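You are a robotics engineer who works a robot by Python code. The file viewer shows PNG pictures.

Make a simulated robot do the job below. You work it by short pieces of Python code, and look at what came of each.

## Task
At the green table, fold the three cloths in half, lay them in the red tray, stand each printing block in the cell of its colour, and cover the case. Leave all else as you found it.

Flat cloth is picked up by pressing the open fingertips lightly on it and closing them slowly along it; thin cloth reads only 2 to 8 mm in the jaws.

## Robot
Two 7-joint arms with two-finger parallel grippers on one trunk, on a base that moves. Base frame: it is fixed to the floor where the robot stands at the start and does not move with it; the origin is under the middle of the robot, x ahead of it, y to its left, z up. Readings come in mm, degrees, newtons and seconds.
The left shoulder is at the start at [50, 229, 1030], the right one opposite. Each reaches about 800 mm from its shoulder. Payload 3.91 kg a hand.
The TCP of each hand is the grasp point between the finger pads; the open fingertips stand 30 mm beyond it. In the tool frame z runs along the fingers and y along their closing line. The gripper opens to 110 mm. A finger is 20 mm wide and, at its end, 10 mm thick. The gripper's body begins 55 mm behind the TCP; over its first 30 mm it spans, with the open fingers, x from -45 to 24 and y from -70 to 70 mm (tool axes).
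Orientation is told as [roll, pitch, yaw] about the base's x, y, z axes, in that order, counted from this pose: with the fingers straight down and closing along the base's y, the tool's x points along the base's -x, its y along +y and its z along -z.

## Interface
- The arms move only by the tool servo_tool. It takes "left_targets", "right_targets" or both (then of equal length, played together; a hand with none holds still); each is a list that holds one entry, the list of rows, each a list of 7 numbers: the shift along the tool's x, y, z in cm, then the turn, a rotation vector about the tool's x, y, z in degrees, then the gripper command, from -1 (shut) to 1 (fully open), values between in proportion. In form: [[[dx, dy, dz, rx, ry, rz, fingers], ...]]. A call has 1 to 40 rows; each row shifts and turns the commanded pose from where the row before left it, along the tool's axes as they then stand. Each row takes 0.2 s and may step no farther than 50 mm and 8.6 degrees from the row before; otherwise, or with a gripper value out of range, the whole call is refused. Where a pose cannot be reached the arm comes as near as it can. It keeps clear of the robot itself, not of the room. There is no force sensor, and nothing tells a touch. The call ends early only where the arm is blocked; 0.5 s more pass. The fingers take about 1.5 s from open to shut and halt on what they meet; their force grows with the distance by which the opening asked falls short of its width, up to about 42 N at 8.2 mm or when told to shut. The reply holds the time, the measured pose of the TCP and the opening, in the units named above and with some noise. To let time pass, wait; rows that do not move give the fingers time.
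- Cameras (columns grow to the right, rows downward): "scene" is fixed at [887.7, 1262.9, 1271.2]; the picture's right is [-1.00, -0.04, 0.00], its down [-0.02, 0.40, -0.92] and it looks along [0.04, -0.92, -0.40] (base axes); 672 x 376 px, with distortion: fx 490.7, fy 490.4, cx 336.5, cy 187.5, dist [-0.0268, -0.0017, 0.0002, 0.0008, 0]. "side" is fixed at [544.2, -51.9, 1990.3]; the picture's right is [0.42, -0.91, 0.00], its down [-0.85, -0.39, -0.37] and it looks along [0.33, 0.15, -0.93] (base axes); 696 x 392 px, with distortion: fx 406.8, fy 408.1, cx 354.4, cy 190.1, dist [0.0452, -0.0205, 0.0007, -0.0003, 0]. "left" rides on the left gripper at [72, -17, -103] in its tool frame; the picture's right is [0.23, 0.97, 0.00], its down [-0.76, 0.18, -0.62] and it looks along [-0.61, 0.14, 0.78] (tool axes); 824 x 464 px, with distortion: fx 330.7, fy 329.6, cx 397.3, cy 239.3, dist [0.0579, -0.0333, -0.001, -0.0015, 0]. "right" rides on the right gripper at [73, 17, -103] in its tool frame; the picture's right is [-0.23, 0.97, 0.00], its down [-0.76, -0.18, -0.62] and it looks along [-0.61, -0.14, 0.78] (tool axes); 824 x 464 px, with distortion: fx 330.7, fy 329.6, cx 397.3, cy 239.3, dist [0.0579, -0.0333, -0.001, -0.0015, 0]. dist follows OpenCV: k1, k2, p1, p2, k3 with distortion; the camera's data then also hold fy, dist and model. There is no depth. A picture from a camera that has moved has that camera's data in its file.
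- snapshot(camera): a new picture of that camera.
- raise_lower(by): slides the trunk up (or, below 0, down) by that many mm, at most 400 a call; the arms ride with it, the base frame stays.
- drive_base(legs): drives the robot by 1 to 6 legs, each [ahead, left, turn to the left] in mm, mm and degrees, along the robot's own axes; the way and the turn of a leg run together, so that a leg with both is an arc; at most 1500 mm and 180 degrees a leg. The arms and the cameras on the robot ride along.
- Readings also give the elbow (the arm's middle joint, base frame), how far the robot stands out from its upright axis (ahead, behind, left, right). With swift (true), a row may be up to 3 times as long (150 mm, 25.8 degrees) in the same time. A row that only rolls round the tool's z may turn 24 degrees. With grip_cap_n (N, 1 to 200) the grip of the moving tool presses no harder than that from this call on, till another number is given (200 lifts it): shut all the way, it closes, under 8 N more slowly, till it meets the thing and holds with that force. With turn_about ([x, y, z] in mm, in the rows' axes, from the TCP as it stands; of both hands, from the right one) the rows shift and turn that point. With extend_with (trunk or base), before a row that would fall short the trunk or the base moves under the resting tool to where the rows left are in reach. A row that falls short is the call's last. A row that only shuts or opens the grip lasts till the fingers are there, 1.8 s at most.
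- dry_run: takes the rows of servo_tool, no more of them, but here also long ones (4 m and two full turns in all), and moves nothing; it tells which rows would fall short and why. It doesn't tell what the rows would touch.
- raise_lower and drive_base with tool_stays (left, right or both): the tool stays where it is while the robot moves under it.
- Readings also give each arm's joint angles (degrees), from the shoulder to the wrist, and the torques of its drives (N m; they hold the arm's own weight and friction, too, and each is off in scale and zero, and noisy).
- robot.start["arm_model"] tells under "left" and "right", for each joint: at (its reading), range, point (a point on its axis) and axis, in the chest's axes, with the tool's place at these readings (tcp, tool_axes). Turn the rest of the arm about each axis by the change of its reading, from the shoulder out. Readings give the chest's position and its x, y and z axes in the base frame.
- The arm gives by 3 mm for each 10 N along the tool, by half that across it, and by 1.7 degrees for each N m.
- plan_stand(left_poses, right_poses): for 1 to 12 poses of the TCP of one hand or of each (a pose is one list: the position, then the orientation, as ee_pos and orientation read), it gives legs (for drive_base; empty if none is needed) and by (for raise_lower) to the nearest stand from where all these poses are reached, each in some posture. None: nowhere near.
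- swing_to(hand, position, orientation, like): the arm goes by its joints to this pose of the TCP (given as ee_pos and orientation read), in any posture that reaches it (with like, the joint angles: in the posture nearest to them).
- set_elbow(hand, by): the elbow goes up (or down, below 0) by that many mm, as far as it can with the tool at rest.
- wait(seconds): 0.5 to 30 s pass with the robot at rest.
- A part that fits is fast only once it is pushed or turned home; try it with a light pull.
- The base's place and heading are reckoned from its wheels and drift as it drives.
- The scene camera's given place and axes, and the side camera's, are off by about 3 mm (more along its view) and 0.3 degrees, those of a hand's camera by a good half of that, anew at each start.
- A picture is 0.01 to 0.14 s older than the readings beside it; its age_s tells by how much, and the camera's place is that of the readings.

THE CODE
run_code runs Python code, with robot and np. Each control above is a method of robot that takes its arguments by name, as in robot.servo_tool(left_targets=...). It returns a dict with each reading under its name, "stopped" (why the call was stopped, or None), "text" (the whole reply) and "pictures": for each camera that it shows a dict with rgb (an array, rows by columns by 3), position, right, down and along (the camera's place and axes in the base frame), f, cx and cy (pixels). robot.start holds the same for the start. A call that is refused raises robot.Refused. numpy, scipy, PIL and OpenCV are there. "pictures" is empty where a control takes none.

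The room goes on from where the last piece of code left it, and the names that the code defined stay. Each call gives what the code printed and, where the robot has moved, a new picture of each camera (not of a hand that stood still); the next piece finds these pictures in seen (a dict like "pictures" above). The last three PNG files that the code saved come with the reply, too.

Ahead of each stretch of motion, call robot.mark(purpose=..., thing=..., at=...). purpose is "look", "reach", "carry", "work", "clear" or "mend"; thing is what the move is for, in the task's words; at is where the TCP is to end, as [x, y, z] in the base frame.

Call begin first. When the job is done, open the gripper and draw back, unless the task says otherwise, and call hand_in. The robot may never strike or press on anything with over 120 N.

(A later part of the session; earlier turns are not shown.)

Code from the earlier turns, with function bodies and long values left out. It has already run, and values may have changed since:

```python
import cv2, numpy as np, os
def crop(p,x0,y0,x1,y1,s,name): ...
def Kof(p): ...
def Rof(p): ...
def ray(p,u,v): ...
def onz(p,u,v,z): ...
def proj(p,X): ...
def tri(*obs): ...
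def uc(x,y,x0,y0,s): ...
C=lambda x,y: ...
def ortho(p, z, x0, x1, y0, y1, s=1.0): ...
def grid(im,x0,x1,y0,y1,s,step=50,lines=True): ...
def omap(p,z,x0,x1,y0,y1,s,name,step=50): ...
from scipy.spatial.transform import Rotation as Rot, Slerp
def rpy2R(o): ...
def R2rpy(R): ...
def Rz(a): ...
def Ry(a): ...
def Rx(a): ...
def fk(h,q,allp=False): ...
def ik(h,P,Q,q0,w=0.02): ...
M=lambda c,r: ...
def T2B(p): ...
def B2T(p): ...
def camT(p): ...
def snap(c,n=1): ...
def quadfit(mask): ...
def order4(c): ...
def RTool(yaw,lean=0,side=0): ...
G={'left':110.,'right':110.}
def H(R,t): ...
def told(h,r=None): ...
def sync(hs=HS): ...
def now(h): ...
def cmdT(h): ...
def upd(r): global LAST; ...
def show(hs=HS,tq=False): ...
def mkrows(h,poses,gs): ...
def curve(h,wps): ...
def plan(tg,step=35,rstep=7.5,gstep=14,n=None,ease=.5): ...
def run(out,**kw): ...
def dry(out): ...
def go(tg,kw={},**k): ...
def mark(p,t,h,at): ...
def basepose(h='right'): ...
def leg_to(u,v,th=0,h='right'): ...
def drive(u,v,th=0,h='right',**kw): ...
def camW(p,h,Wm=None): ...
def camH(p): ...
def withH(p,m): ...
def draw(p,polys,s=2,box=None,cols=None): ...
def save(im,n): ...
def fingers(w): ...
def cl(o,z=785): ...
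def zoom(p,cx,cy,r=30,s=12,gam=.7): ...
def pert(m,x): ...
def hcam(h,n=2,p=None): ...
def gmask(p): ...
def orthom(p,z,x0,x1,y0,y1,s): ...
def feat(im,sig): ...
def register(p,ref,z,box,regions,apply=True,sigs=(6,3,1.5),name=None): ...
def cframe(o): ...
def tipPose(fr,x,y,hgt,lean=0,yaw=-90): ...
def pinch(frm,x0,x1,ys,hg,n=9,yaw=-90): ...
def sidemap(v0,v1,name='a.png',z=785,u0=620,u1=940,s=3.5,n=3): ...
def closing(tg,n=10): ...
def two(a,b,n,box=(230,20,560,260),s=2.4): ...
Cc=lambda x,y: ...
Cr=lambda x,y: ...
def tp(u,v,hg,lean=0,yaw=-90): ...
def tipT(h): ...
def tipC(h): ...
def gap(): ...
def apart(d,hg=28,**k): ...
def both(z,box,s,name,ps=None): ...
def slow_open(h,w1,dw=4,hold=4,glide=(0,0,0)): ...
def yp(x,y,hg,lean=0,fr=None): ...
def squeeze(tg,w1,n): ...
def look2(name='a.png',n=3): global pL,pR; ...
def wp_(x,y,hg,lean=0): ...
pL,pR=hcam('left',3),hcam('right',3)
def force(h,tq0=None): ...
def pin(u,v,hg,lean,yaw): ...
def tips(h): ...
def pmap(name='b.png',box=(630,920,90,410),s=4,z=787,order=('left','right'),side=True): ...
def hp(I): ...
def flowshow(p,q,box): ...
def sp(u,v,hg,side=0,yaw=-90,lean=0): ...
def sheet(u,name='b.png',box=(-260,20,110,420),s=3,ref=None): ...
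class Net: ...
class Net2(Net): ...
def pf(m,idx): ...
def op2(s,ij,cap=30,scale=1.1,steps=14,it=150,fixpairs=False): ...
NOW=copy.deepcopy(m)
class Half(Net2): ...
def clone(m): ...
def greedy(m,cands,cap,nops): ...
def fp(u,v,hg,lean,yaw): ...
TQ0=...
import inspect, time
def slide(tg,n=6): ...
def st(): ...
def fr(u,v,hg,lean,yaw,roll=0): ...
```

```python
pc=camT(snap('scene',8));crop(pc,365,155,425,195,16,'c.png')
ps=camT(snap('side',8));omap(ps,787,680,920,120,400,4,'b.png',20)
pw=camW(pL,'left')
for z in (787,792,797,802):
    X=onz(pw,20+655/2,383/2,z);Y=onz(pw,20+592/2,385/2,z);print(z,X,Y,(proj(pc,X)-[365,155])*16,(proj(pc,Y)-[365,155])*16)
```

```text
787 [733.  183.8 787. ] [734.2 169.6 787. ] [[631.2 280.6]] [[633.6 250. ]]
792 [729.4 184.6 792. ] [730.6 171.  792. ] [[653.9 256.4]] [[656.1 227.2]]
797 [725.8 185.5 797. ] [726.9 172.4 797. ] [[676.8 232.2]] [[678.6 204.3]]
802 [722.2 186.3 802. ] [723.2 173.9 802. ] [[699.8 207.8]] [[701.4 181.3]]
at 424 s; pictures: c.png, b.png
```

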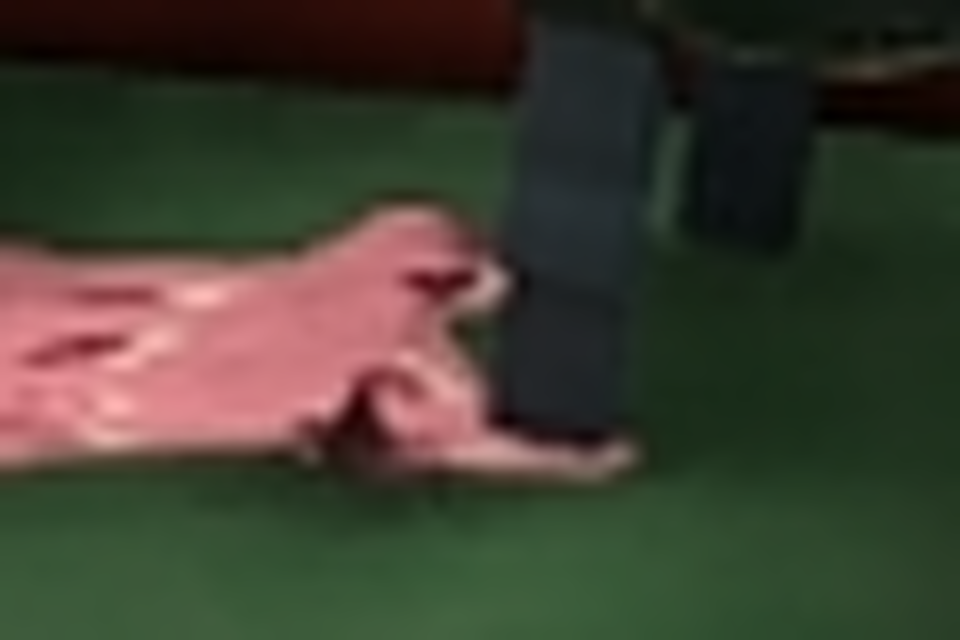

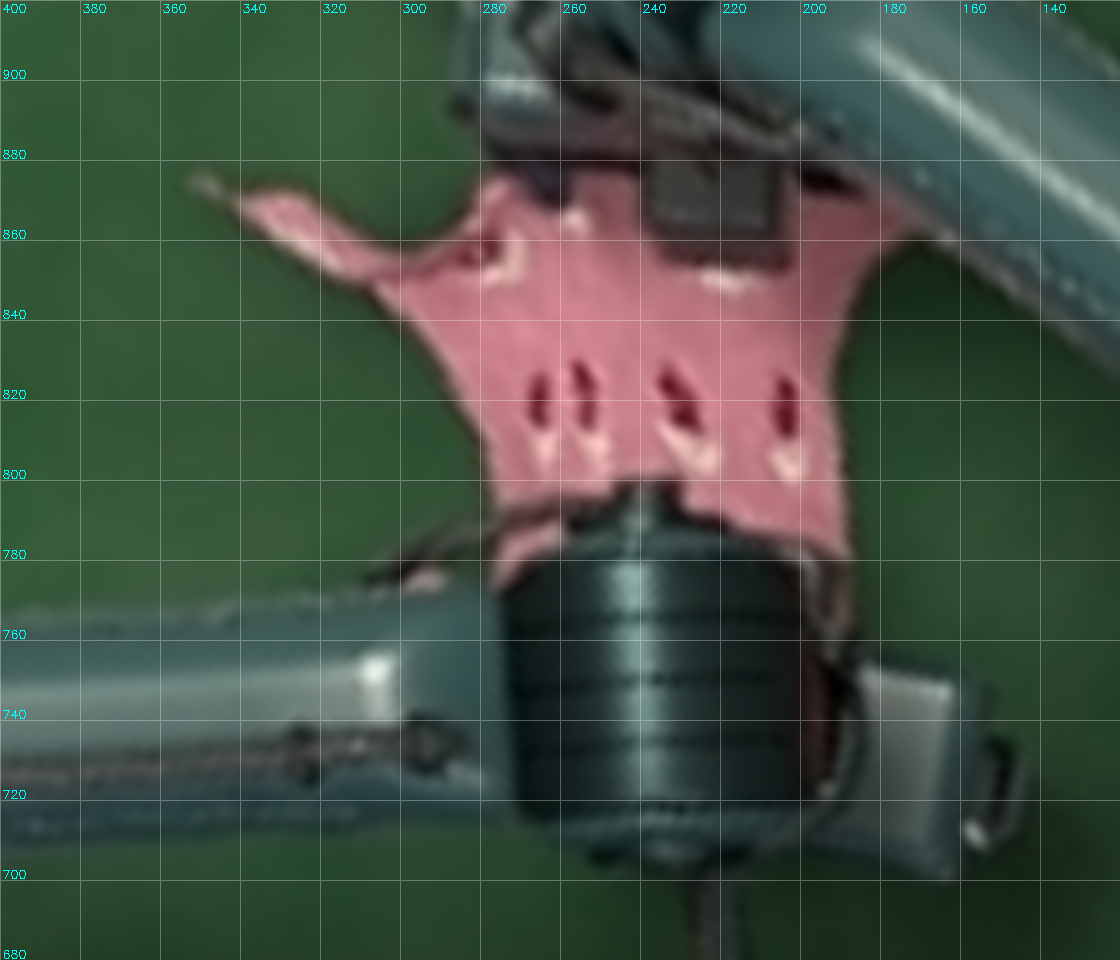

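```python
mark('mend','pink cloth','left',fr(742,217,-6,2,2)[0])
go({'left':[(*fr(727,206,14,4,-10),90),(*fr(738,214,22,3,-2),74),(*fr(742,217,17,2,2),68)]},step=12)
st()
```

```text
left T [740.9 217.2 831.7] rpy [-0.1 -2.3  2.2] lag [-0.1  0.2 -0.6] w 68.1 q [ 71.7  10.2 -82.3  92.9  70.  -94.8  83.5] elb [ 671.  510. 1000.] 
right T [874.8 209.4 818.6] rpy [  0.3  -0.9 175.2] lag [ 0.3  1.4 12.5] w 104.0 q [ 79.7  10.4 -89.2  62.6 -97.8  85.2  57.3] elb [ 683.  -15. 1039.] 
t 425.6 chest [ 327.4  250.2 1094.5]
F [-5.  -4.8 18.2] [ 2.7 -1.5 -2.5]
at 426 s; pictures: scene, left, side, a.png, b.png
```

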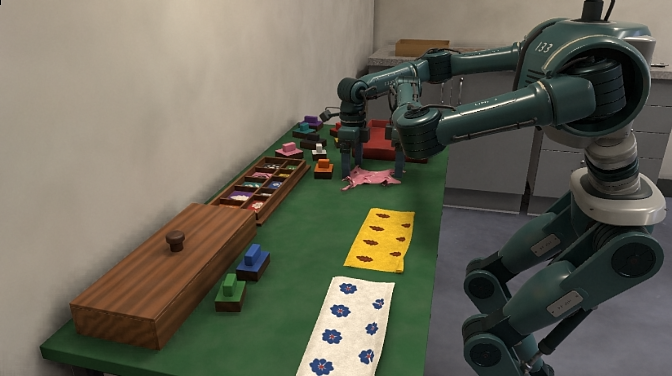

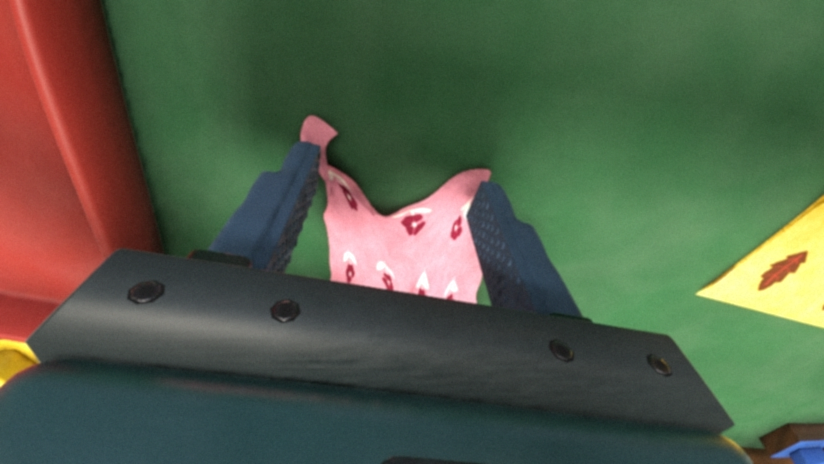

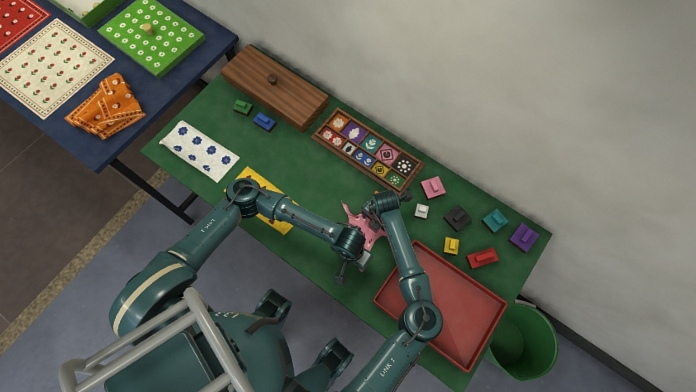

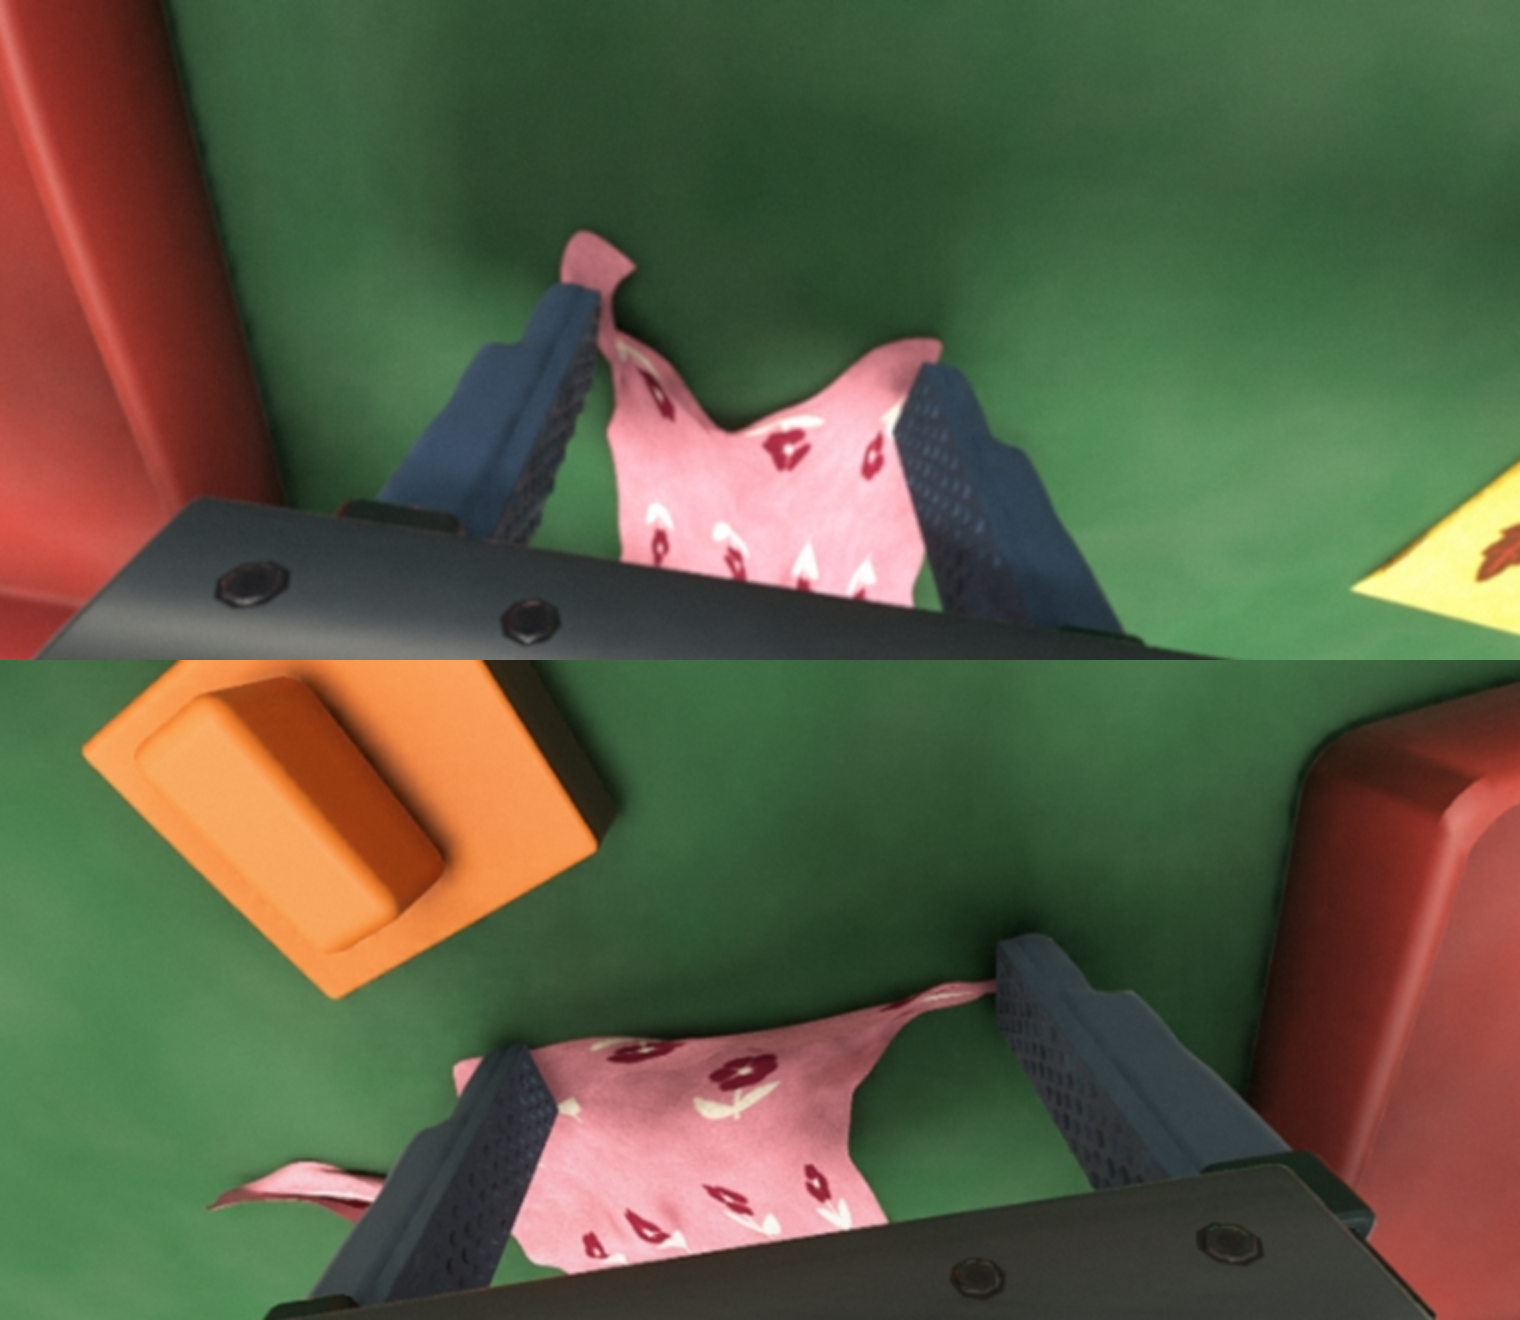

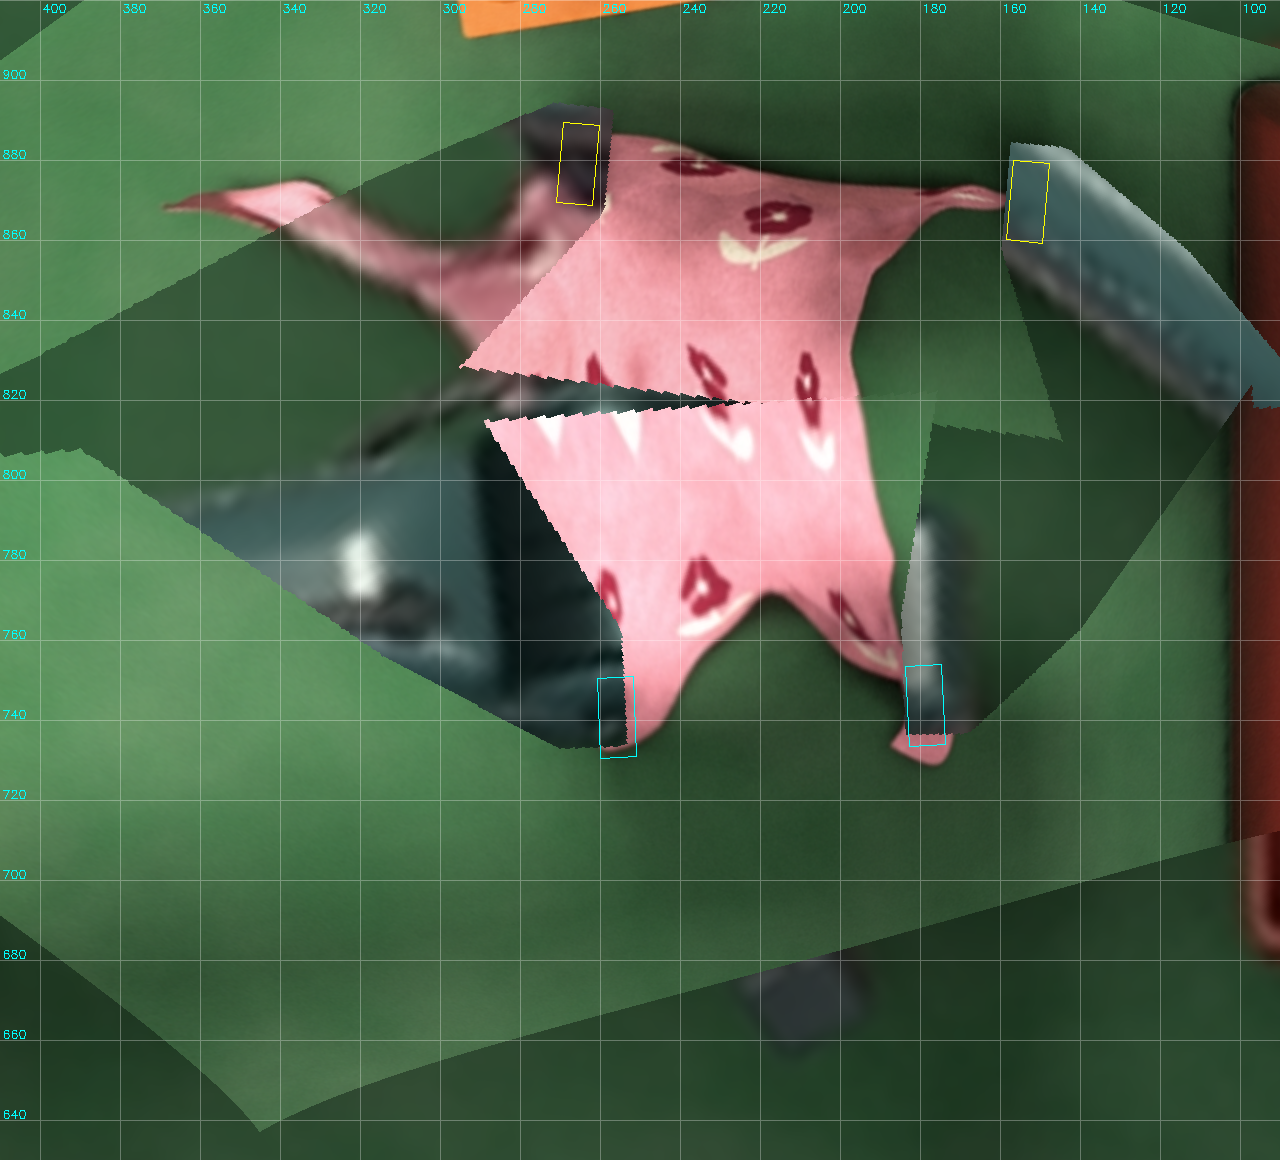

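```python
go({'left':[(*fr(747,214.5,11,3,-6),60),(*fr(747,214.5,-5,3,-6,.2),60)]},step=8)
show(['left']);look2('c.png')
slide({'left':(*fr(733,209,-5,2,-9,.2),86)},6);st()
```

```text
left T [745.9 214.7 817.7] rpy [ 0.3 -3.2 -6.2] lag [0.5 0.1 7.2] w 60.3 q [ 72.1   9.8 -84.8  91.2  69.5 -91.8  74.8] elb [ 671.  508. 1000.] 
t 427.5 chest [ 326.5  250.3 1093.1]
left T [737.7 208.5 817.5] rpy [ 0.4 -3.3 -9. ] lag [ 5.8 -0.6  7.2] w 86.5 q [ 72.    9.  -85.2  92.3  69.2 -92.1  73.7] elb [672. 504. 999.] 
right T [874.8 209.4 818.6] rpy [  0.3  -0.9 175.2] lag [ 0.3  1.4 12.5] w 104.0 q [ 79.8  10.4 -89.1  62.7 -97.7  85.4  57.3] elb [ 683.  -15. 1039.] 
t 429.1 chest [ 327.3  250.3 1092.7]
F [-4.3 -4.2 17.6] [11.8 -2.4 12.2]
at 429 s; pictures: scene, left, side, c.png, a.png, b.png
```

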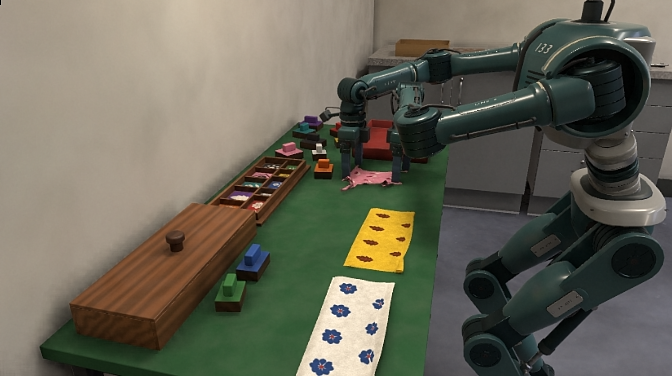

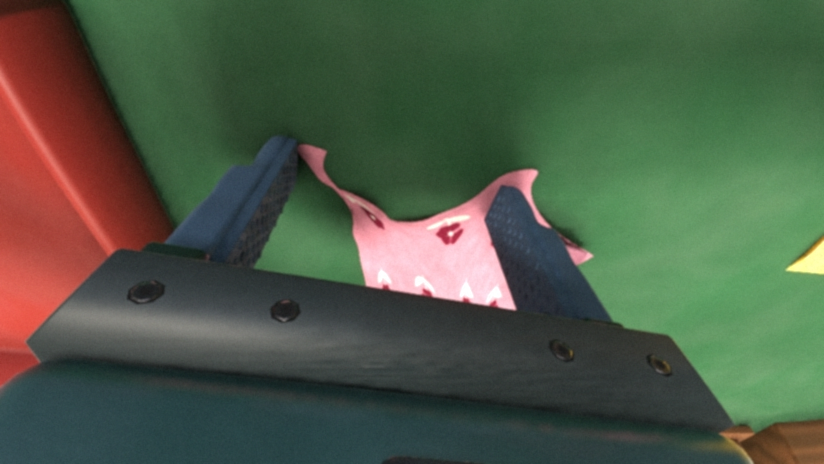

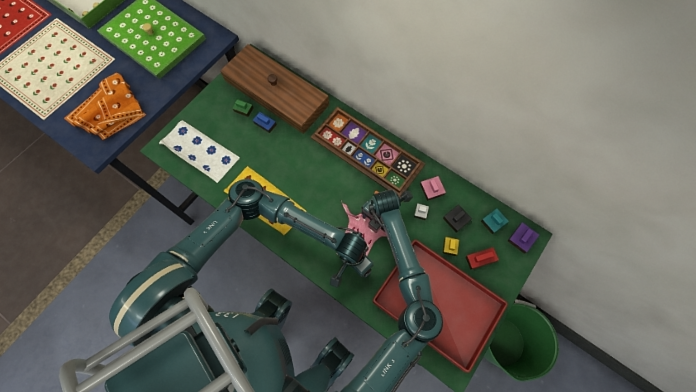

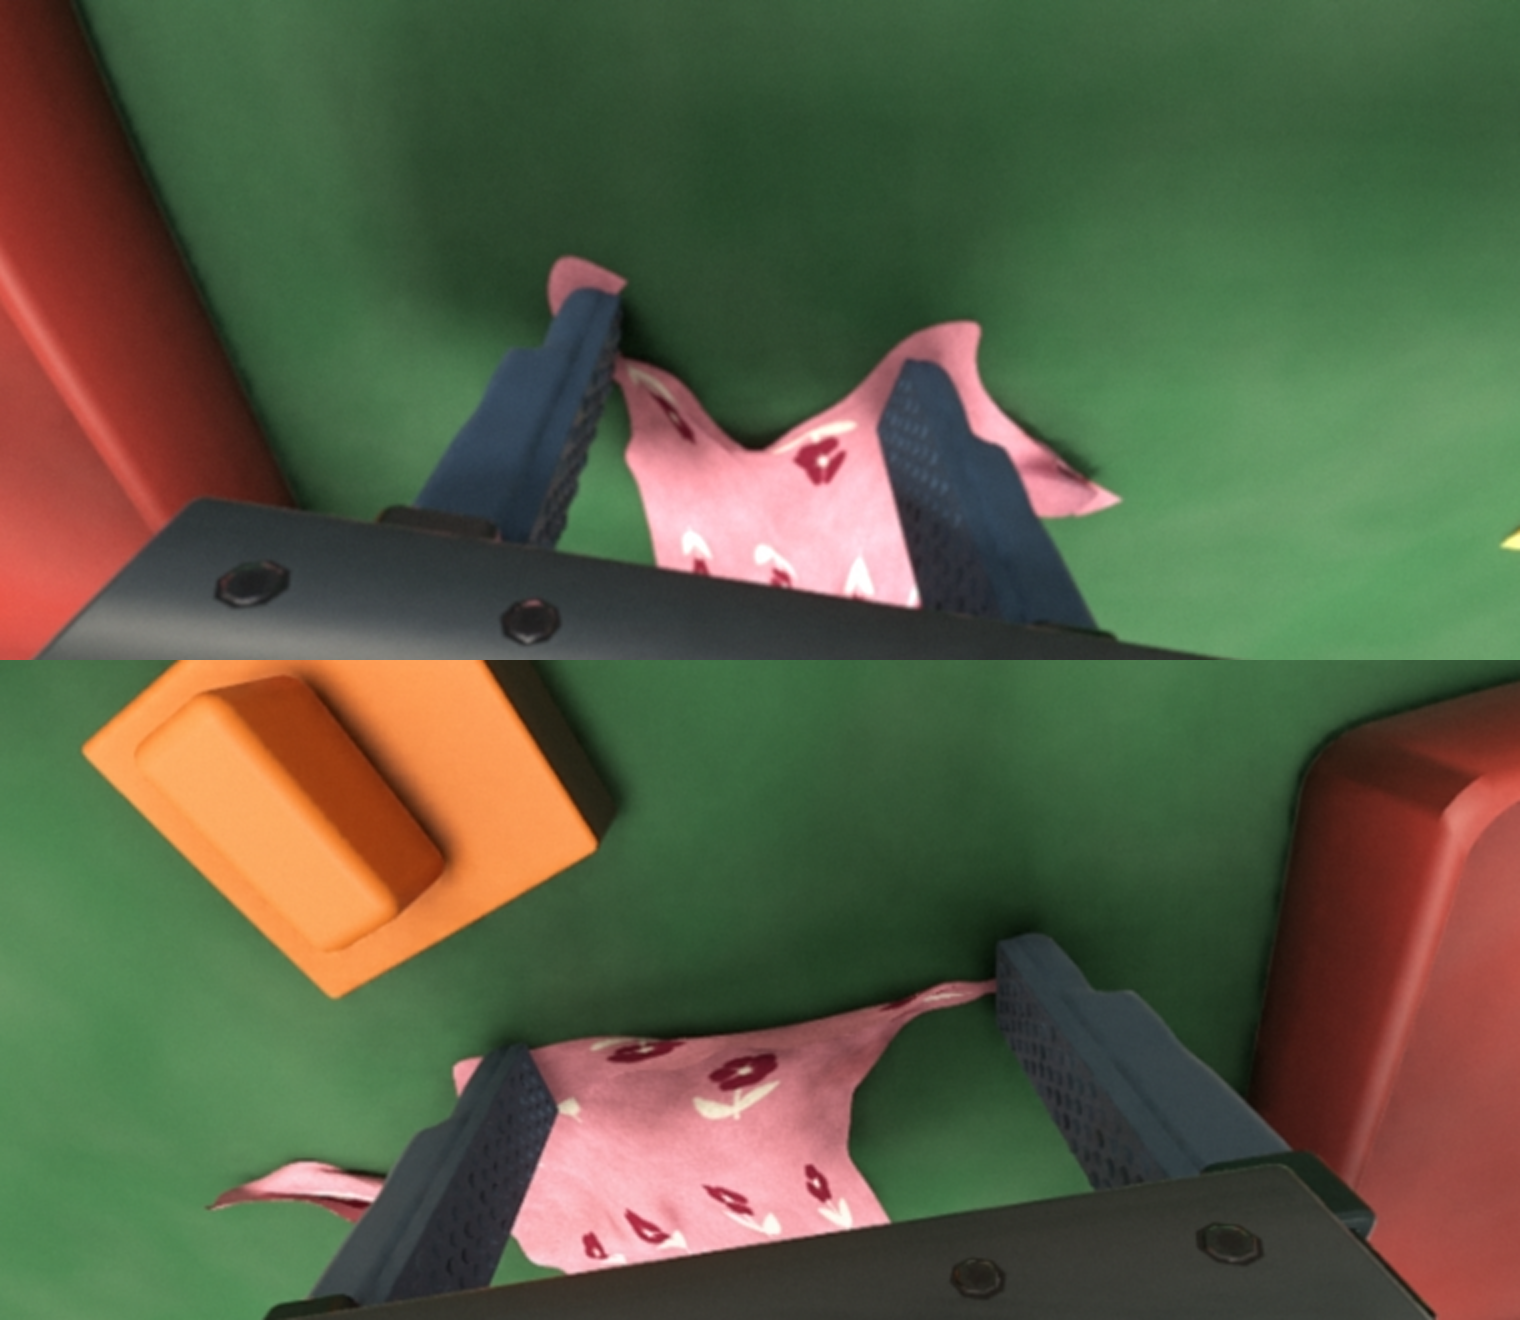

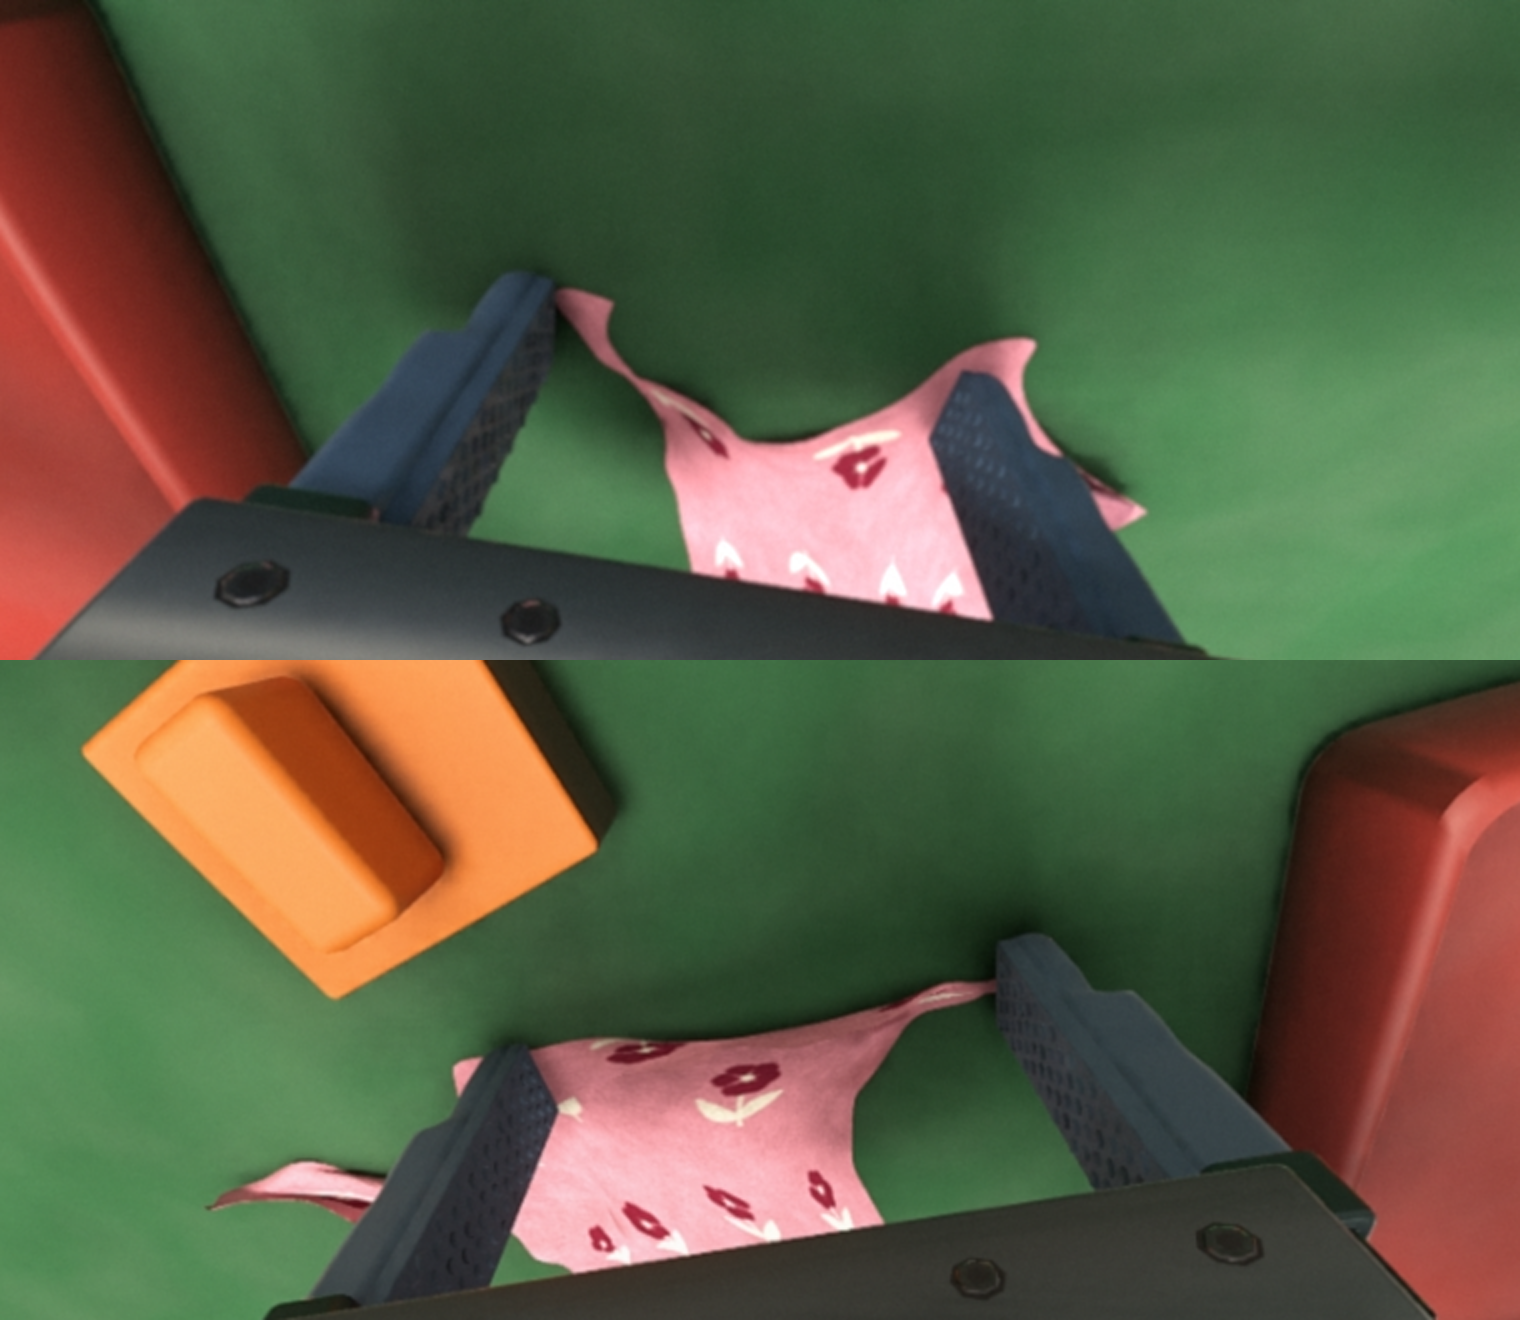

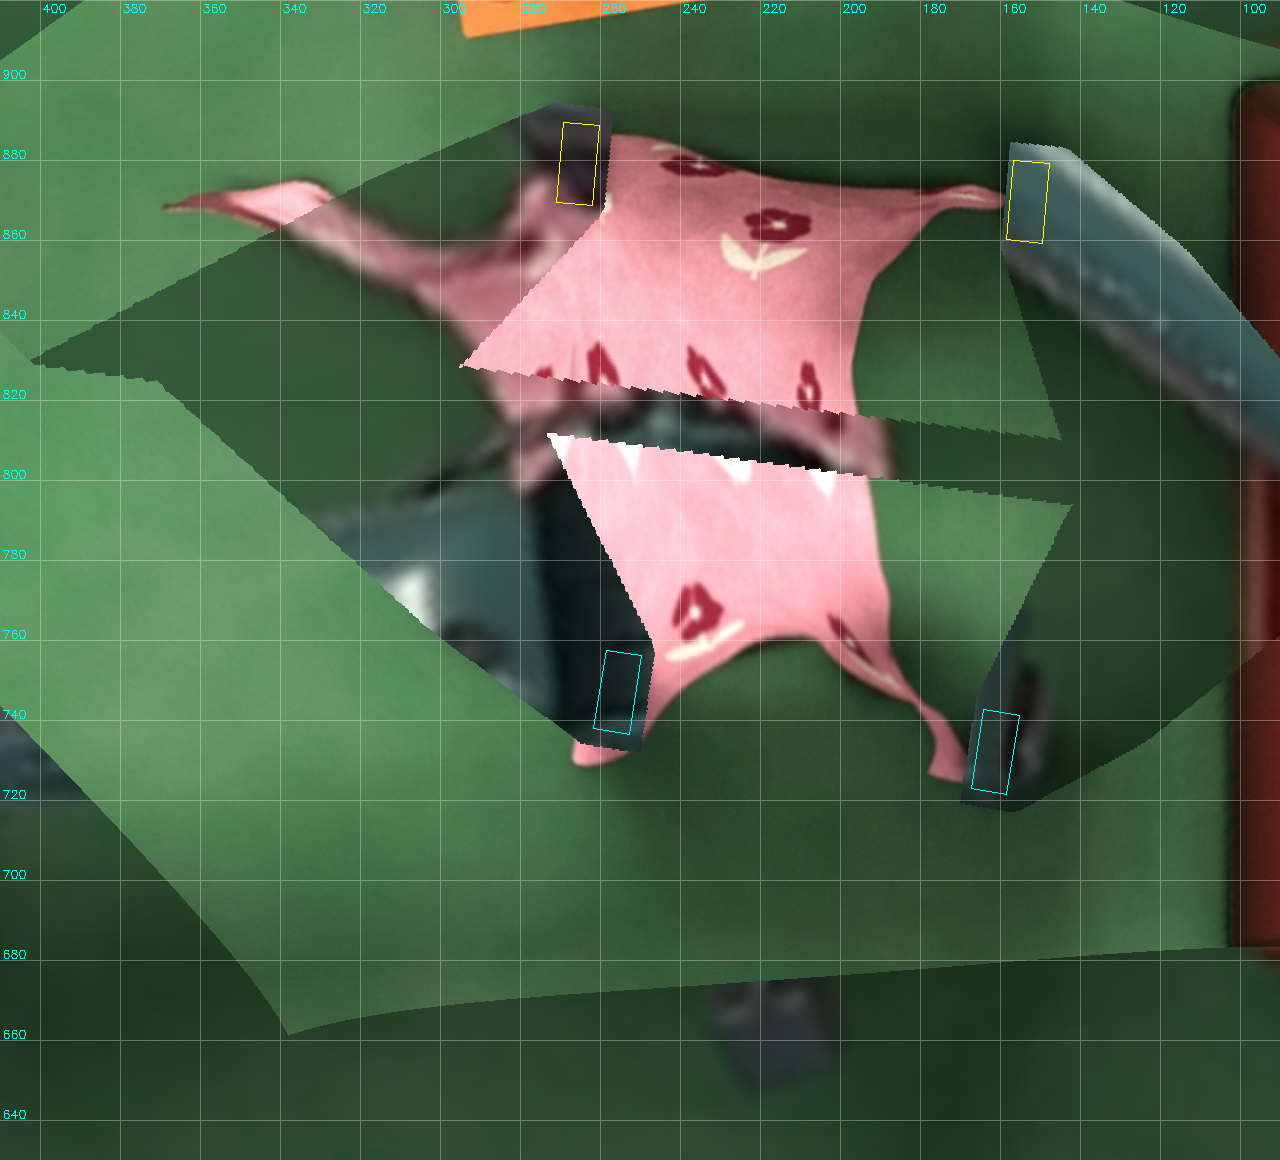

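```python
import linecache
def src(o):
    try: return inspect.getsource(o)
    except Exception as e:
        if isinstance(o,type): return 'class '+o.__name__+str(o.__bases__)+'\n'+'\n'.join(src(v) for k,v in o.__dict__.items() if callable(v))
        return repr(o)
for o in [Net2.__mro__[-2],Net2,Half,op2,greedy,clone]: print(src(o))
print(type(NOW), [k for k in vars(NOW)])
```

```text
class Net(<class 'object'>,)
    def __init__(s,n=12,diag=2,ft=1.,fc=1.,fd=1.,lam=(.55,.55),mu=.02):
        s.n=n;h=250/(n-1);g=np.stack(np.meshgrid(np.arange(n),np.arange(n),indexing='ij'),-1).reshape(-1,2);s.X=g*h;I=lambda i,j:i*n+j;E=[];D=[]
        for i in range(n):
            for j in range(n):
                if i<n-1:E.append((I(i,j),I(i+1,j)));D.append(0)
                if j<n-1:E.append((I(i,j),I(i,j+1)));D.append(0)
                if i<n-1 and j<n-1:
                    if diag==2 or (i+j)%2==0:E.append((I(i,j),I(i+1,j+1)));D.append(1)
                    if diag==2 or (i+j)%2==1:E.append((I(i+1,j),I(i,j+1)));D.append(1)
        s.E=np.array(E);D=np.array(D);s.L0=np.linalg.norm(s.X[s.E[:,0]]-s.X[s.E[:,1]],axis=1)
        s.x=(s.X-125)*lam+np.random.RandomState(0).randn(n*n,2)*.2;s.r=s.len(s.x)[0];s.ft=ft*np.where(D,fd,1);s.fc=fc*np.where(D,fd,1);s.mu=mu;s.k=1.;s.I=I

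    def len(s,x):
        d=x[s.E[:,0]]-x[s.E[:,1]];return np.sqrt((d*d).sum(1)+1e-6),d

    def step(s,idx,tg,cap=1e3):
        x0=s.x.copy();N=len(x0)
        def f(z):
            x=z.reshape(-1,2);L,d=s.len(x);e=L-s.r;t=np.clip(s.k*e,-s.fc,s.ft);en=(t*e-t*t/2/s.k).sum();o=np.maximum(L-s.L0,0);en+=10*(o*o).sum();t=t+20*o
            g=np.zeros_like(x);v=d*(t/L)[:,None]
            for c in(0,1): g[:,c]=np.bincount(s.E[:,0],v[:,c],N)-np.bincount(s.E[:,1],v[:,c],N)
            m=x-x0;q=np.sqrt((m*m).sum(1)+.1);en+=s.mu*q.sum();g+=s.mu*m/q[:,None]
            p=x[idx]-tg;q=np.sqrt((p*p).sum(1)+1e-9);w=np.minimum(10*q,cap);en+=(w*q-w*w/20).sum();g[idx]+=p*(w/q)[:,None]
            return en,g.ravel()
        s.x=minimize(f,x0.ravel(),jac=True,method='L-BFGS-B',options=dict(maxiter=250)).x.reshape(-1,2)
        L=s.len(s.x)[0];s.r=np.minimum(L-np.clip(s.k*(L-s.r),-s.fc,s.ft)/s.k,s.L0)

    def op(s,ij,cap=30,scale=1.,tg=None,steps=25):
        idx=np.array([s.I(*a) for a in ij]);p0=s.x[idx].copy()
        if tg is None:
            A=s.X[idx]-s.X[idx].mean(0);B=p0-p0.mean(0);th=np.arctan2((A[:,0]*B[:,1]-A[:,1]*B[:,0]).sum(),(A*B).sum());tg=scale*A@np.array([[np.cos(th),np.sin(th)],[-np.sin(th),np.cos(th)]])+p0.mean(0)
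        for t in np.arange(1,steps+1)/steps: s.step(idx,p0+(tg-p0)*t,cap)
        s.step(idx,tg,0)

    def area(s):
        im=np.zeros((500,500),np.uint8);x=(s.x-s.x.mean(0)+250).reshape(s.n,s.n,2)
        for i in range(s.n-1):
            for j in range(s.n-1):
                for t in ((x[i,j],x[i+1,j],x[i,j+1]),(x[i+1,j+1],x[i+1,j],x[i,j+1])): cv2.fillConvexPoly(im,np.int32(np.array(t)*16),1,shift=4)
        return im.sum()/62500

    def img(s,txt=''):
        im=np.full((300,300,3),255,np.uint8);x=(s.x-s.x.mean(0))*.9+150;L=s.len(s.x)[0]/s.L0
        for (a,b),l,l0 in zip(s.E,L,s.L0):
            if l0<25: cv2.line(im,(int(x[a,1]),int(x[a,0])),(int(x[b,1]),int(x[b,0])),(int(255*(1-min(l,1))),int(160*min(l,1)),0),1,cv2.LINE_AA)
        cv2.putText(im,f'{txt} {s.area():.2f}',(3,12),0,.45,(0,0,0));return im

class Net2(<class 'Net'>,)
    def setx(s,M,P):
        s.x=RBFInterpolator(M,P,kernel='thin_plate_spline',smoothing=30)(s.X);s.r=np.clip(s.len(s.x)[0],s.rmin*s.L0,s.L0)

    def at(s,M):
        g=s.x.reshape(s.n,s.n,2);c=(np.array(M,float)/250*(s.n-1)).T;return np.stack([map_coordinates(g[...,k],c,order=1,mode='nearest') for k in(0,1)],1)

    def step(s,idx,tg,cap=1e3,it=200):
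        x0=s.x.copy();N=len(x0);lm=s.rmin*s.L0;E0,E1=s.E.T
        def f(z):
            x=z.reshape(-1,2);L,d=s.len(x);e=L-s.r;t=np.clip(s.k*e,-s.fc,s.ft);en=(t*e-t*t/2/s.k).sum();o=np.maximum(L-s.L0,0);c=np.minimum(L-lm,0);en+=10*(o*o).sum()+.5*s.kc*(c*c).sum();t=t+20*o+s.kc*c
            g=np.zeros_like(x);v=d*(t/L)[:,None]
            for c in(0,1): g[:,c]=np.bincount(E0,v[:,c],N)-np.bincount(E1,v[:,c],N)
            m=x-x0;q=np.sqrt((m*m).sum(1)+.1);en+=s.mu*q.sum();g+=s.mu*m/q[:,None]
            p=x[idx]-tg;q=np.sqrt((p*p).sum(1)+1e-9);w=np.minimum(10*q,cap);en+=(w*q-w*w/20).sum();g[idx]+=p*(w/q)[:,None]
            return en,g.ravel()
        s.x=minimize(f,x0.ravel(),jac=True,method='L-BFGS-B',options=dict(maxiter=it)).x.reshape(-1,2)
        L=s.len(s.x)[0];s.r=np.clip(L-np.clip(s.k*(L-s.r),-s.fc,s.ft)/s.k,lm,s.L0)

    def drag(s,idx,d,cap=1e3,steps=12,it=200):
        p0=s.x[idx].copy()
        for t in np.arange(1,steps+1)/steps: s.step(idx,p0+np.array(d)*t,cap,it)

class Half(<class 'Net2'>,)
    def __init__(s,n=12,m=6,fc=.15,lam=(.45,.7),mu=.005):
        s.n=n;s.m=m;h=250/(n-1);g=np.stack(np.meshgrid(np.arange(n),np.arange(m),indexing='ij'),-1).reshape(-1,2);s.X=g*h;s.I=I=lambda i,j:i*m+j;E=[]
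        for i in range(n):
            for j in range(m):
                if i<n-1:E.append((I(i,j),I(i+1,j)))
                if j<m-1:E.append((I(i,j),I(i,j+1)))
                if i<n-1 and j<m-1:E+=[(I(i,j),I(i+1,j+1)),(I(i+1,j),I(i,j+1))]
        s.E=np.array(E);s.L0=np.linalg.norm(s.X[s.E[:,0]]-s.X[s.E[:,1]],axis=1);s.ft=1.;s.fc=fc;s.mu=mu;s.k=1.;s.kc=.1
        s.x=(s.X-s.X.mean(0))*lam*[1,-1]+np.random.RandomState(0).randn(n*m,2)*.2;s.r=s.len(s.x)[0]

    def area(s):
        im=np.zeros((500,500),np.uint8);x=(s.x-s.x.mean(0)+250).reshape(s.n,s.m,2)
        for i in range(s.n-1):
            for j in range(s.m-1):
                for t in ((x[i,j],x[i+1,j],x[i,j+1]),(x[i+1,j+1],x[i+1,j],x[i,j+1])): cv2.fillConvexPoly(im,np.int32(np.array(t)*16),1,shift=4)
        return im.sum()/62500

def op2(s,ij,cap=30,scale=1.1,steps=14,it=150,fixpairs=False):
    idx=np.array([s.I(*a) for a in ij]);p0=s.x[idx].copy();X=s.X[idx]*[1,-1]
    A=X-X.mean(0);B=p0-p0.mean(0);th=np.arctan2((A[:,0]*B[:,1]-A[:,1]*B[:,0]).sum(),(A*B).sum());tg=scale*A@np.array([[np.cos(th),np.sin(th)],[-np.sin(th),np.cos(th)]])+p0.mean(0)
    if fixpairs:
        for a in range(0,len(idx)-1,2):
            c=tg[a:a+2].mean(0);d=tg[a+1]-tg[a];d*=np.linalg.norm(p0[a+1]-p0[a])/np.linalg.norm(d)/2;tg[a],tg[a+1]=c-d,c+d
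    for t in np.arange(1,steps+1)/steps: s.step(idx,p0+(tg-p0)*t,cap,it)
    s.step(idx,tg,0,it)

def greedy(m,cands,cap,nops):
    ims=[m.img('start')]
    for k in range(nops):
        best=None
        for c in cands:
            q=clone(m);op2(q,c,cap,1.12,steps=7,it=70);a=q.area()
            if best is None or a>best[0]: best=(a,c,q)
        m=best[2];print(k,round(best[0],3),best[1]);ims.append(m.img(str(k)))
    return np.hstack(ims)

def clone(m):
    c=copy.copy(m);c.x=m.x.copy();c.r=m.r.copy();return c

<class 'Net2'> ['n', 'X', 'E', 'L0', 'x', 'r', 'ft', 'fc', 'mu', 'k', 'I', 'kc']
at 429 s; pictures: none, as the robot has not moved
```

```python
print(NOW.fc if np.isscalar(NOW.fc) else NOW.fc[:3],NOW.mu,NOW.k,NOW.kc,NOW.rmin)
def op3(s,a,b,c,cap=40,steps=10,it=100,sc=1.04):
    idx=np.array([s.I(*q) for q in (a,b,c)]);p0=s.x[idx].copy();X=s.X[idx]
    ra,rb=np.linalg.norm(X[2]-X[0])*sc,np.linalg.norm(X[2]-X[1])*sc;d=np.linalg.norm(p0[1]-p0[0]);e=(p0[1]-p0[0])/d;n=np.array([-e[1],e[0]])
    cr=lambda P:(P[1]-P[0])[0]*(P[2]-P[0])[1]-(P[1]-P[0])[1]*(P[2]-P[0])[0]
    sg=-np.sign(cr(X))
    D=np.linalg.norm(X[1]-X[0]);E=(X[1]-X[0])/D;xx=(X[2]-X[0])@E;yy=abs(cr(X))/D
    tg=p0.copy();tg[2]=p0[0]+e*(xx*d/D if 0<=xx<=D else xx if xx<0 else xx-D+d)+n*sg*yy*sc
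    for t in np.arange(1,steps+1)/steps: s.step(idx,p0+(tg-p0)*t,cap,it)
    s.step(idx,tg,0,it)
m=clone(NOW);print(m.at([[0,0],[0,250],[250,0],[250,250],[125,125]]))
fl=np.array([31,94,156,219]);
Mx=[[0,0],[0,250],[250,0],[250,250]]
t0=time.time();ims=[m.img('now')]
print(m.X[m.I(0,11)],m.X[m.I(11,0)])
save(np.hstack(ims),'a.png')
```

```text
[0.1 0.1 0.1] 0.005 1.0 0.1 0.38
[[697.8 386.4]
 [759.8 163.9]
 [811.6 335.9]
 [859.8 157.8]
 [764.3 264. ]]
[  0. 250.] [250.   0.]
at 429 s; pictures: a.png
```

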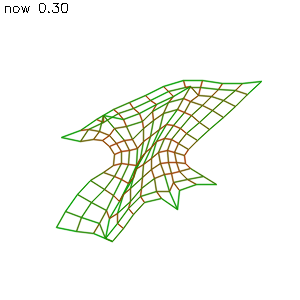

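```python
LM=[((0,250),(727,178)),((38,219),(760,198)),((38,156),(767,236)),((38,94),(768,260)),((0,110),(729,263)),((0,190),(760,210)),((100,219),(822,208)),((100,156),(826,234)),((100,94),(826,259)),((100,31),(822,274)),((162,219),(864,216)),((162,156),(876,240)),((162,94),(870,262)),((162,31),(856,281)),((250,250),(870,145)),((250,110),(902,265)),((250,170),(895,220)),((250,0),(872,368)),((0,0),(775,305)),((125,250),(835,197)),((125,0),(838,290)),((60,250),(780,189)),((60,0),(797,281))]
S0=clone(NOW);S0.setx(np.array([a for a,b in LM],float),np.array([b for a,b in LM],float))
S0.step(np.array([0]),S0.x[[0]],0)
K=dict(NL=(0,0),Nm=(0,6),NR=(0,11),ML=(5,0),C=(5,6),MR=(5,11),FL=(11,0),Fm=(11,6),FR=(11,11),Nl=(0,5),Fl=(11,5),ML6=(6,0),MR6=(6,11),C6=(6,6),Cl=(5,5))
def seq(m,ops,cap=40):
    m=clone(m);ims=[m.img('0')]
    for o in ops:
        op3(m,*[K[k] for k in o.split()],cap=cap);ims.append(m.img(o))
    return m,ims
t0=time.time()
A1,i1=seq(S0,['FR Fm NR','NR MR Nm','NR Nm Fm','Fl FL NL','NL ML Nl','NL Nl Fl'])
print(time.time()-t0)
A2,i2=seq(S0,['FR Fm NR','NR MR NL','NL ML FL','FL Fl NL','NL Nl NR','FR MR6 FL'])
save(np.vstack([np.hstack(i1),np.hstack(i2)]),'a.png')
```

```text
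0.7296481132507324
at 429 s; pictures: none, as the robot has not moved
```

```python
print(A1.area(),A2.area());save(np.vstack([np.hstack(i1),np.hstack(i2)]),'s1.png')
```

```text
0.20224 0.192368
at 429 s; pictures: none, as the robot has not moved
```

```python
import os
print(src(save),os.getcwd(),[(f,os.path.getsize(f)) for f in os.listdir('.') if f.endswith('png')][:20])
im=np.vstack([np.hstack(i1),np.hstack(i2)]);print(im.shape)
save(np.vstack([np.hstack(i1[:4]),np.hstack(i1[3:7]),np.hstack(i2[:4]),np.hstack(i2[3:7])]),'a.png')
```

```text
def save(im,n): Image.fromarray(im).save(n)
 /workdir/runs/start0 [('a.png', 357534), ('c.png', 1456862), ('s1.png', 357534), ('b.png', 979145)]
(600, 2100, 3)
at 429 s; pictures: a.png
```

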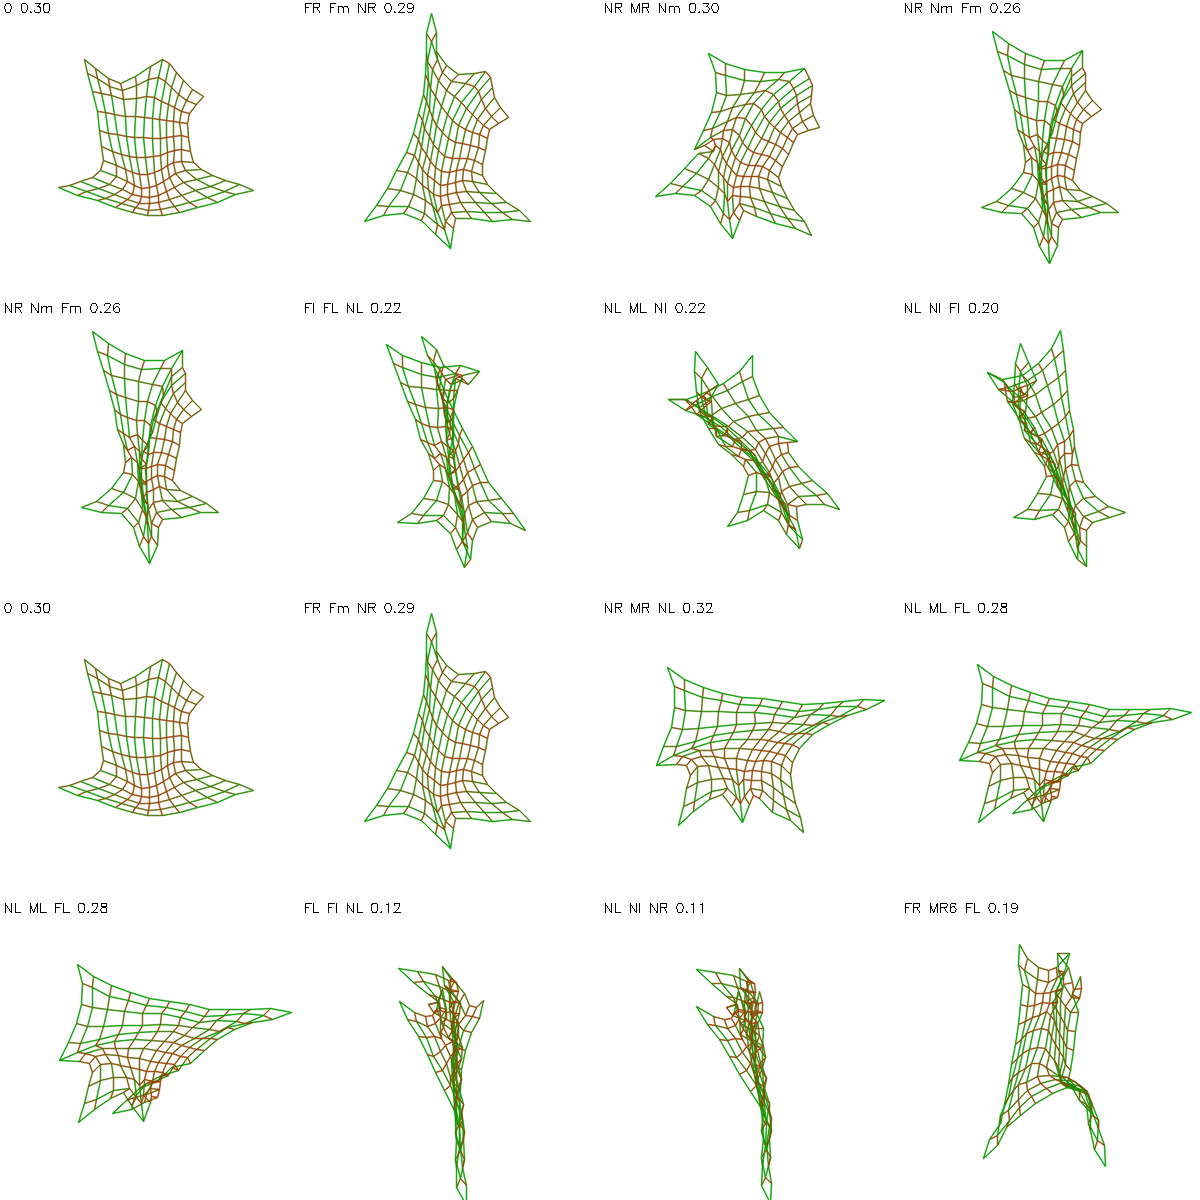

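```python
def cands(mg):
    out=[];lo,hi=mg,11-mg
    for w0 in sorted({lo,(lo+hi-5)//2,hi-5}):
        for (a,b) in [(lo,hi),(lo,lo+6),(hi-6,hi),(lo+2,hi-2)]:
            out.append([(a,w0),(a,w0+5),(b,w0),(b,w0+5)]);out.append([(w0,a),(w0+5,a),(w0,b),(w0+5,b)])
    return out
t0=time.time();rows=[]
for cap in (8,20):
    print('cap',cap);rows.append(greedy(clone(S0),cands(1),cap,4));print(time.time()-t0)
save(np.vstack(rows),'a.png')
```

```text
cap 8
0 0.309 [(1, 1), (6, 1), (1, 10), (6, 10)]
1 0.307 [(5, 4), (10, 4), (5, 10), (10, 10)]
2 0.307 [(5, 4), (10, 4), (5, 10), (10, 10)]
3 0.307 [(5, 4), (10, 4), (5, 10), (10, 10)]
6.152371406555176
cap 20
0 0.351 [(5, 1), (10, 1), (5, 10), (10, 10)]
1 0.4 [(1, 1), (1, 6), (10, 1), (10, 6)]
2 0.433 [(1, 1), (6, 1), (1, 10), (6, 10)]
3 0.462 [(1, 5), (1, 10), (10, 5), (10, 10)]
12.324681282043457
at 429 s; pictures: a.png
```

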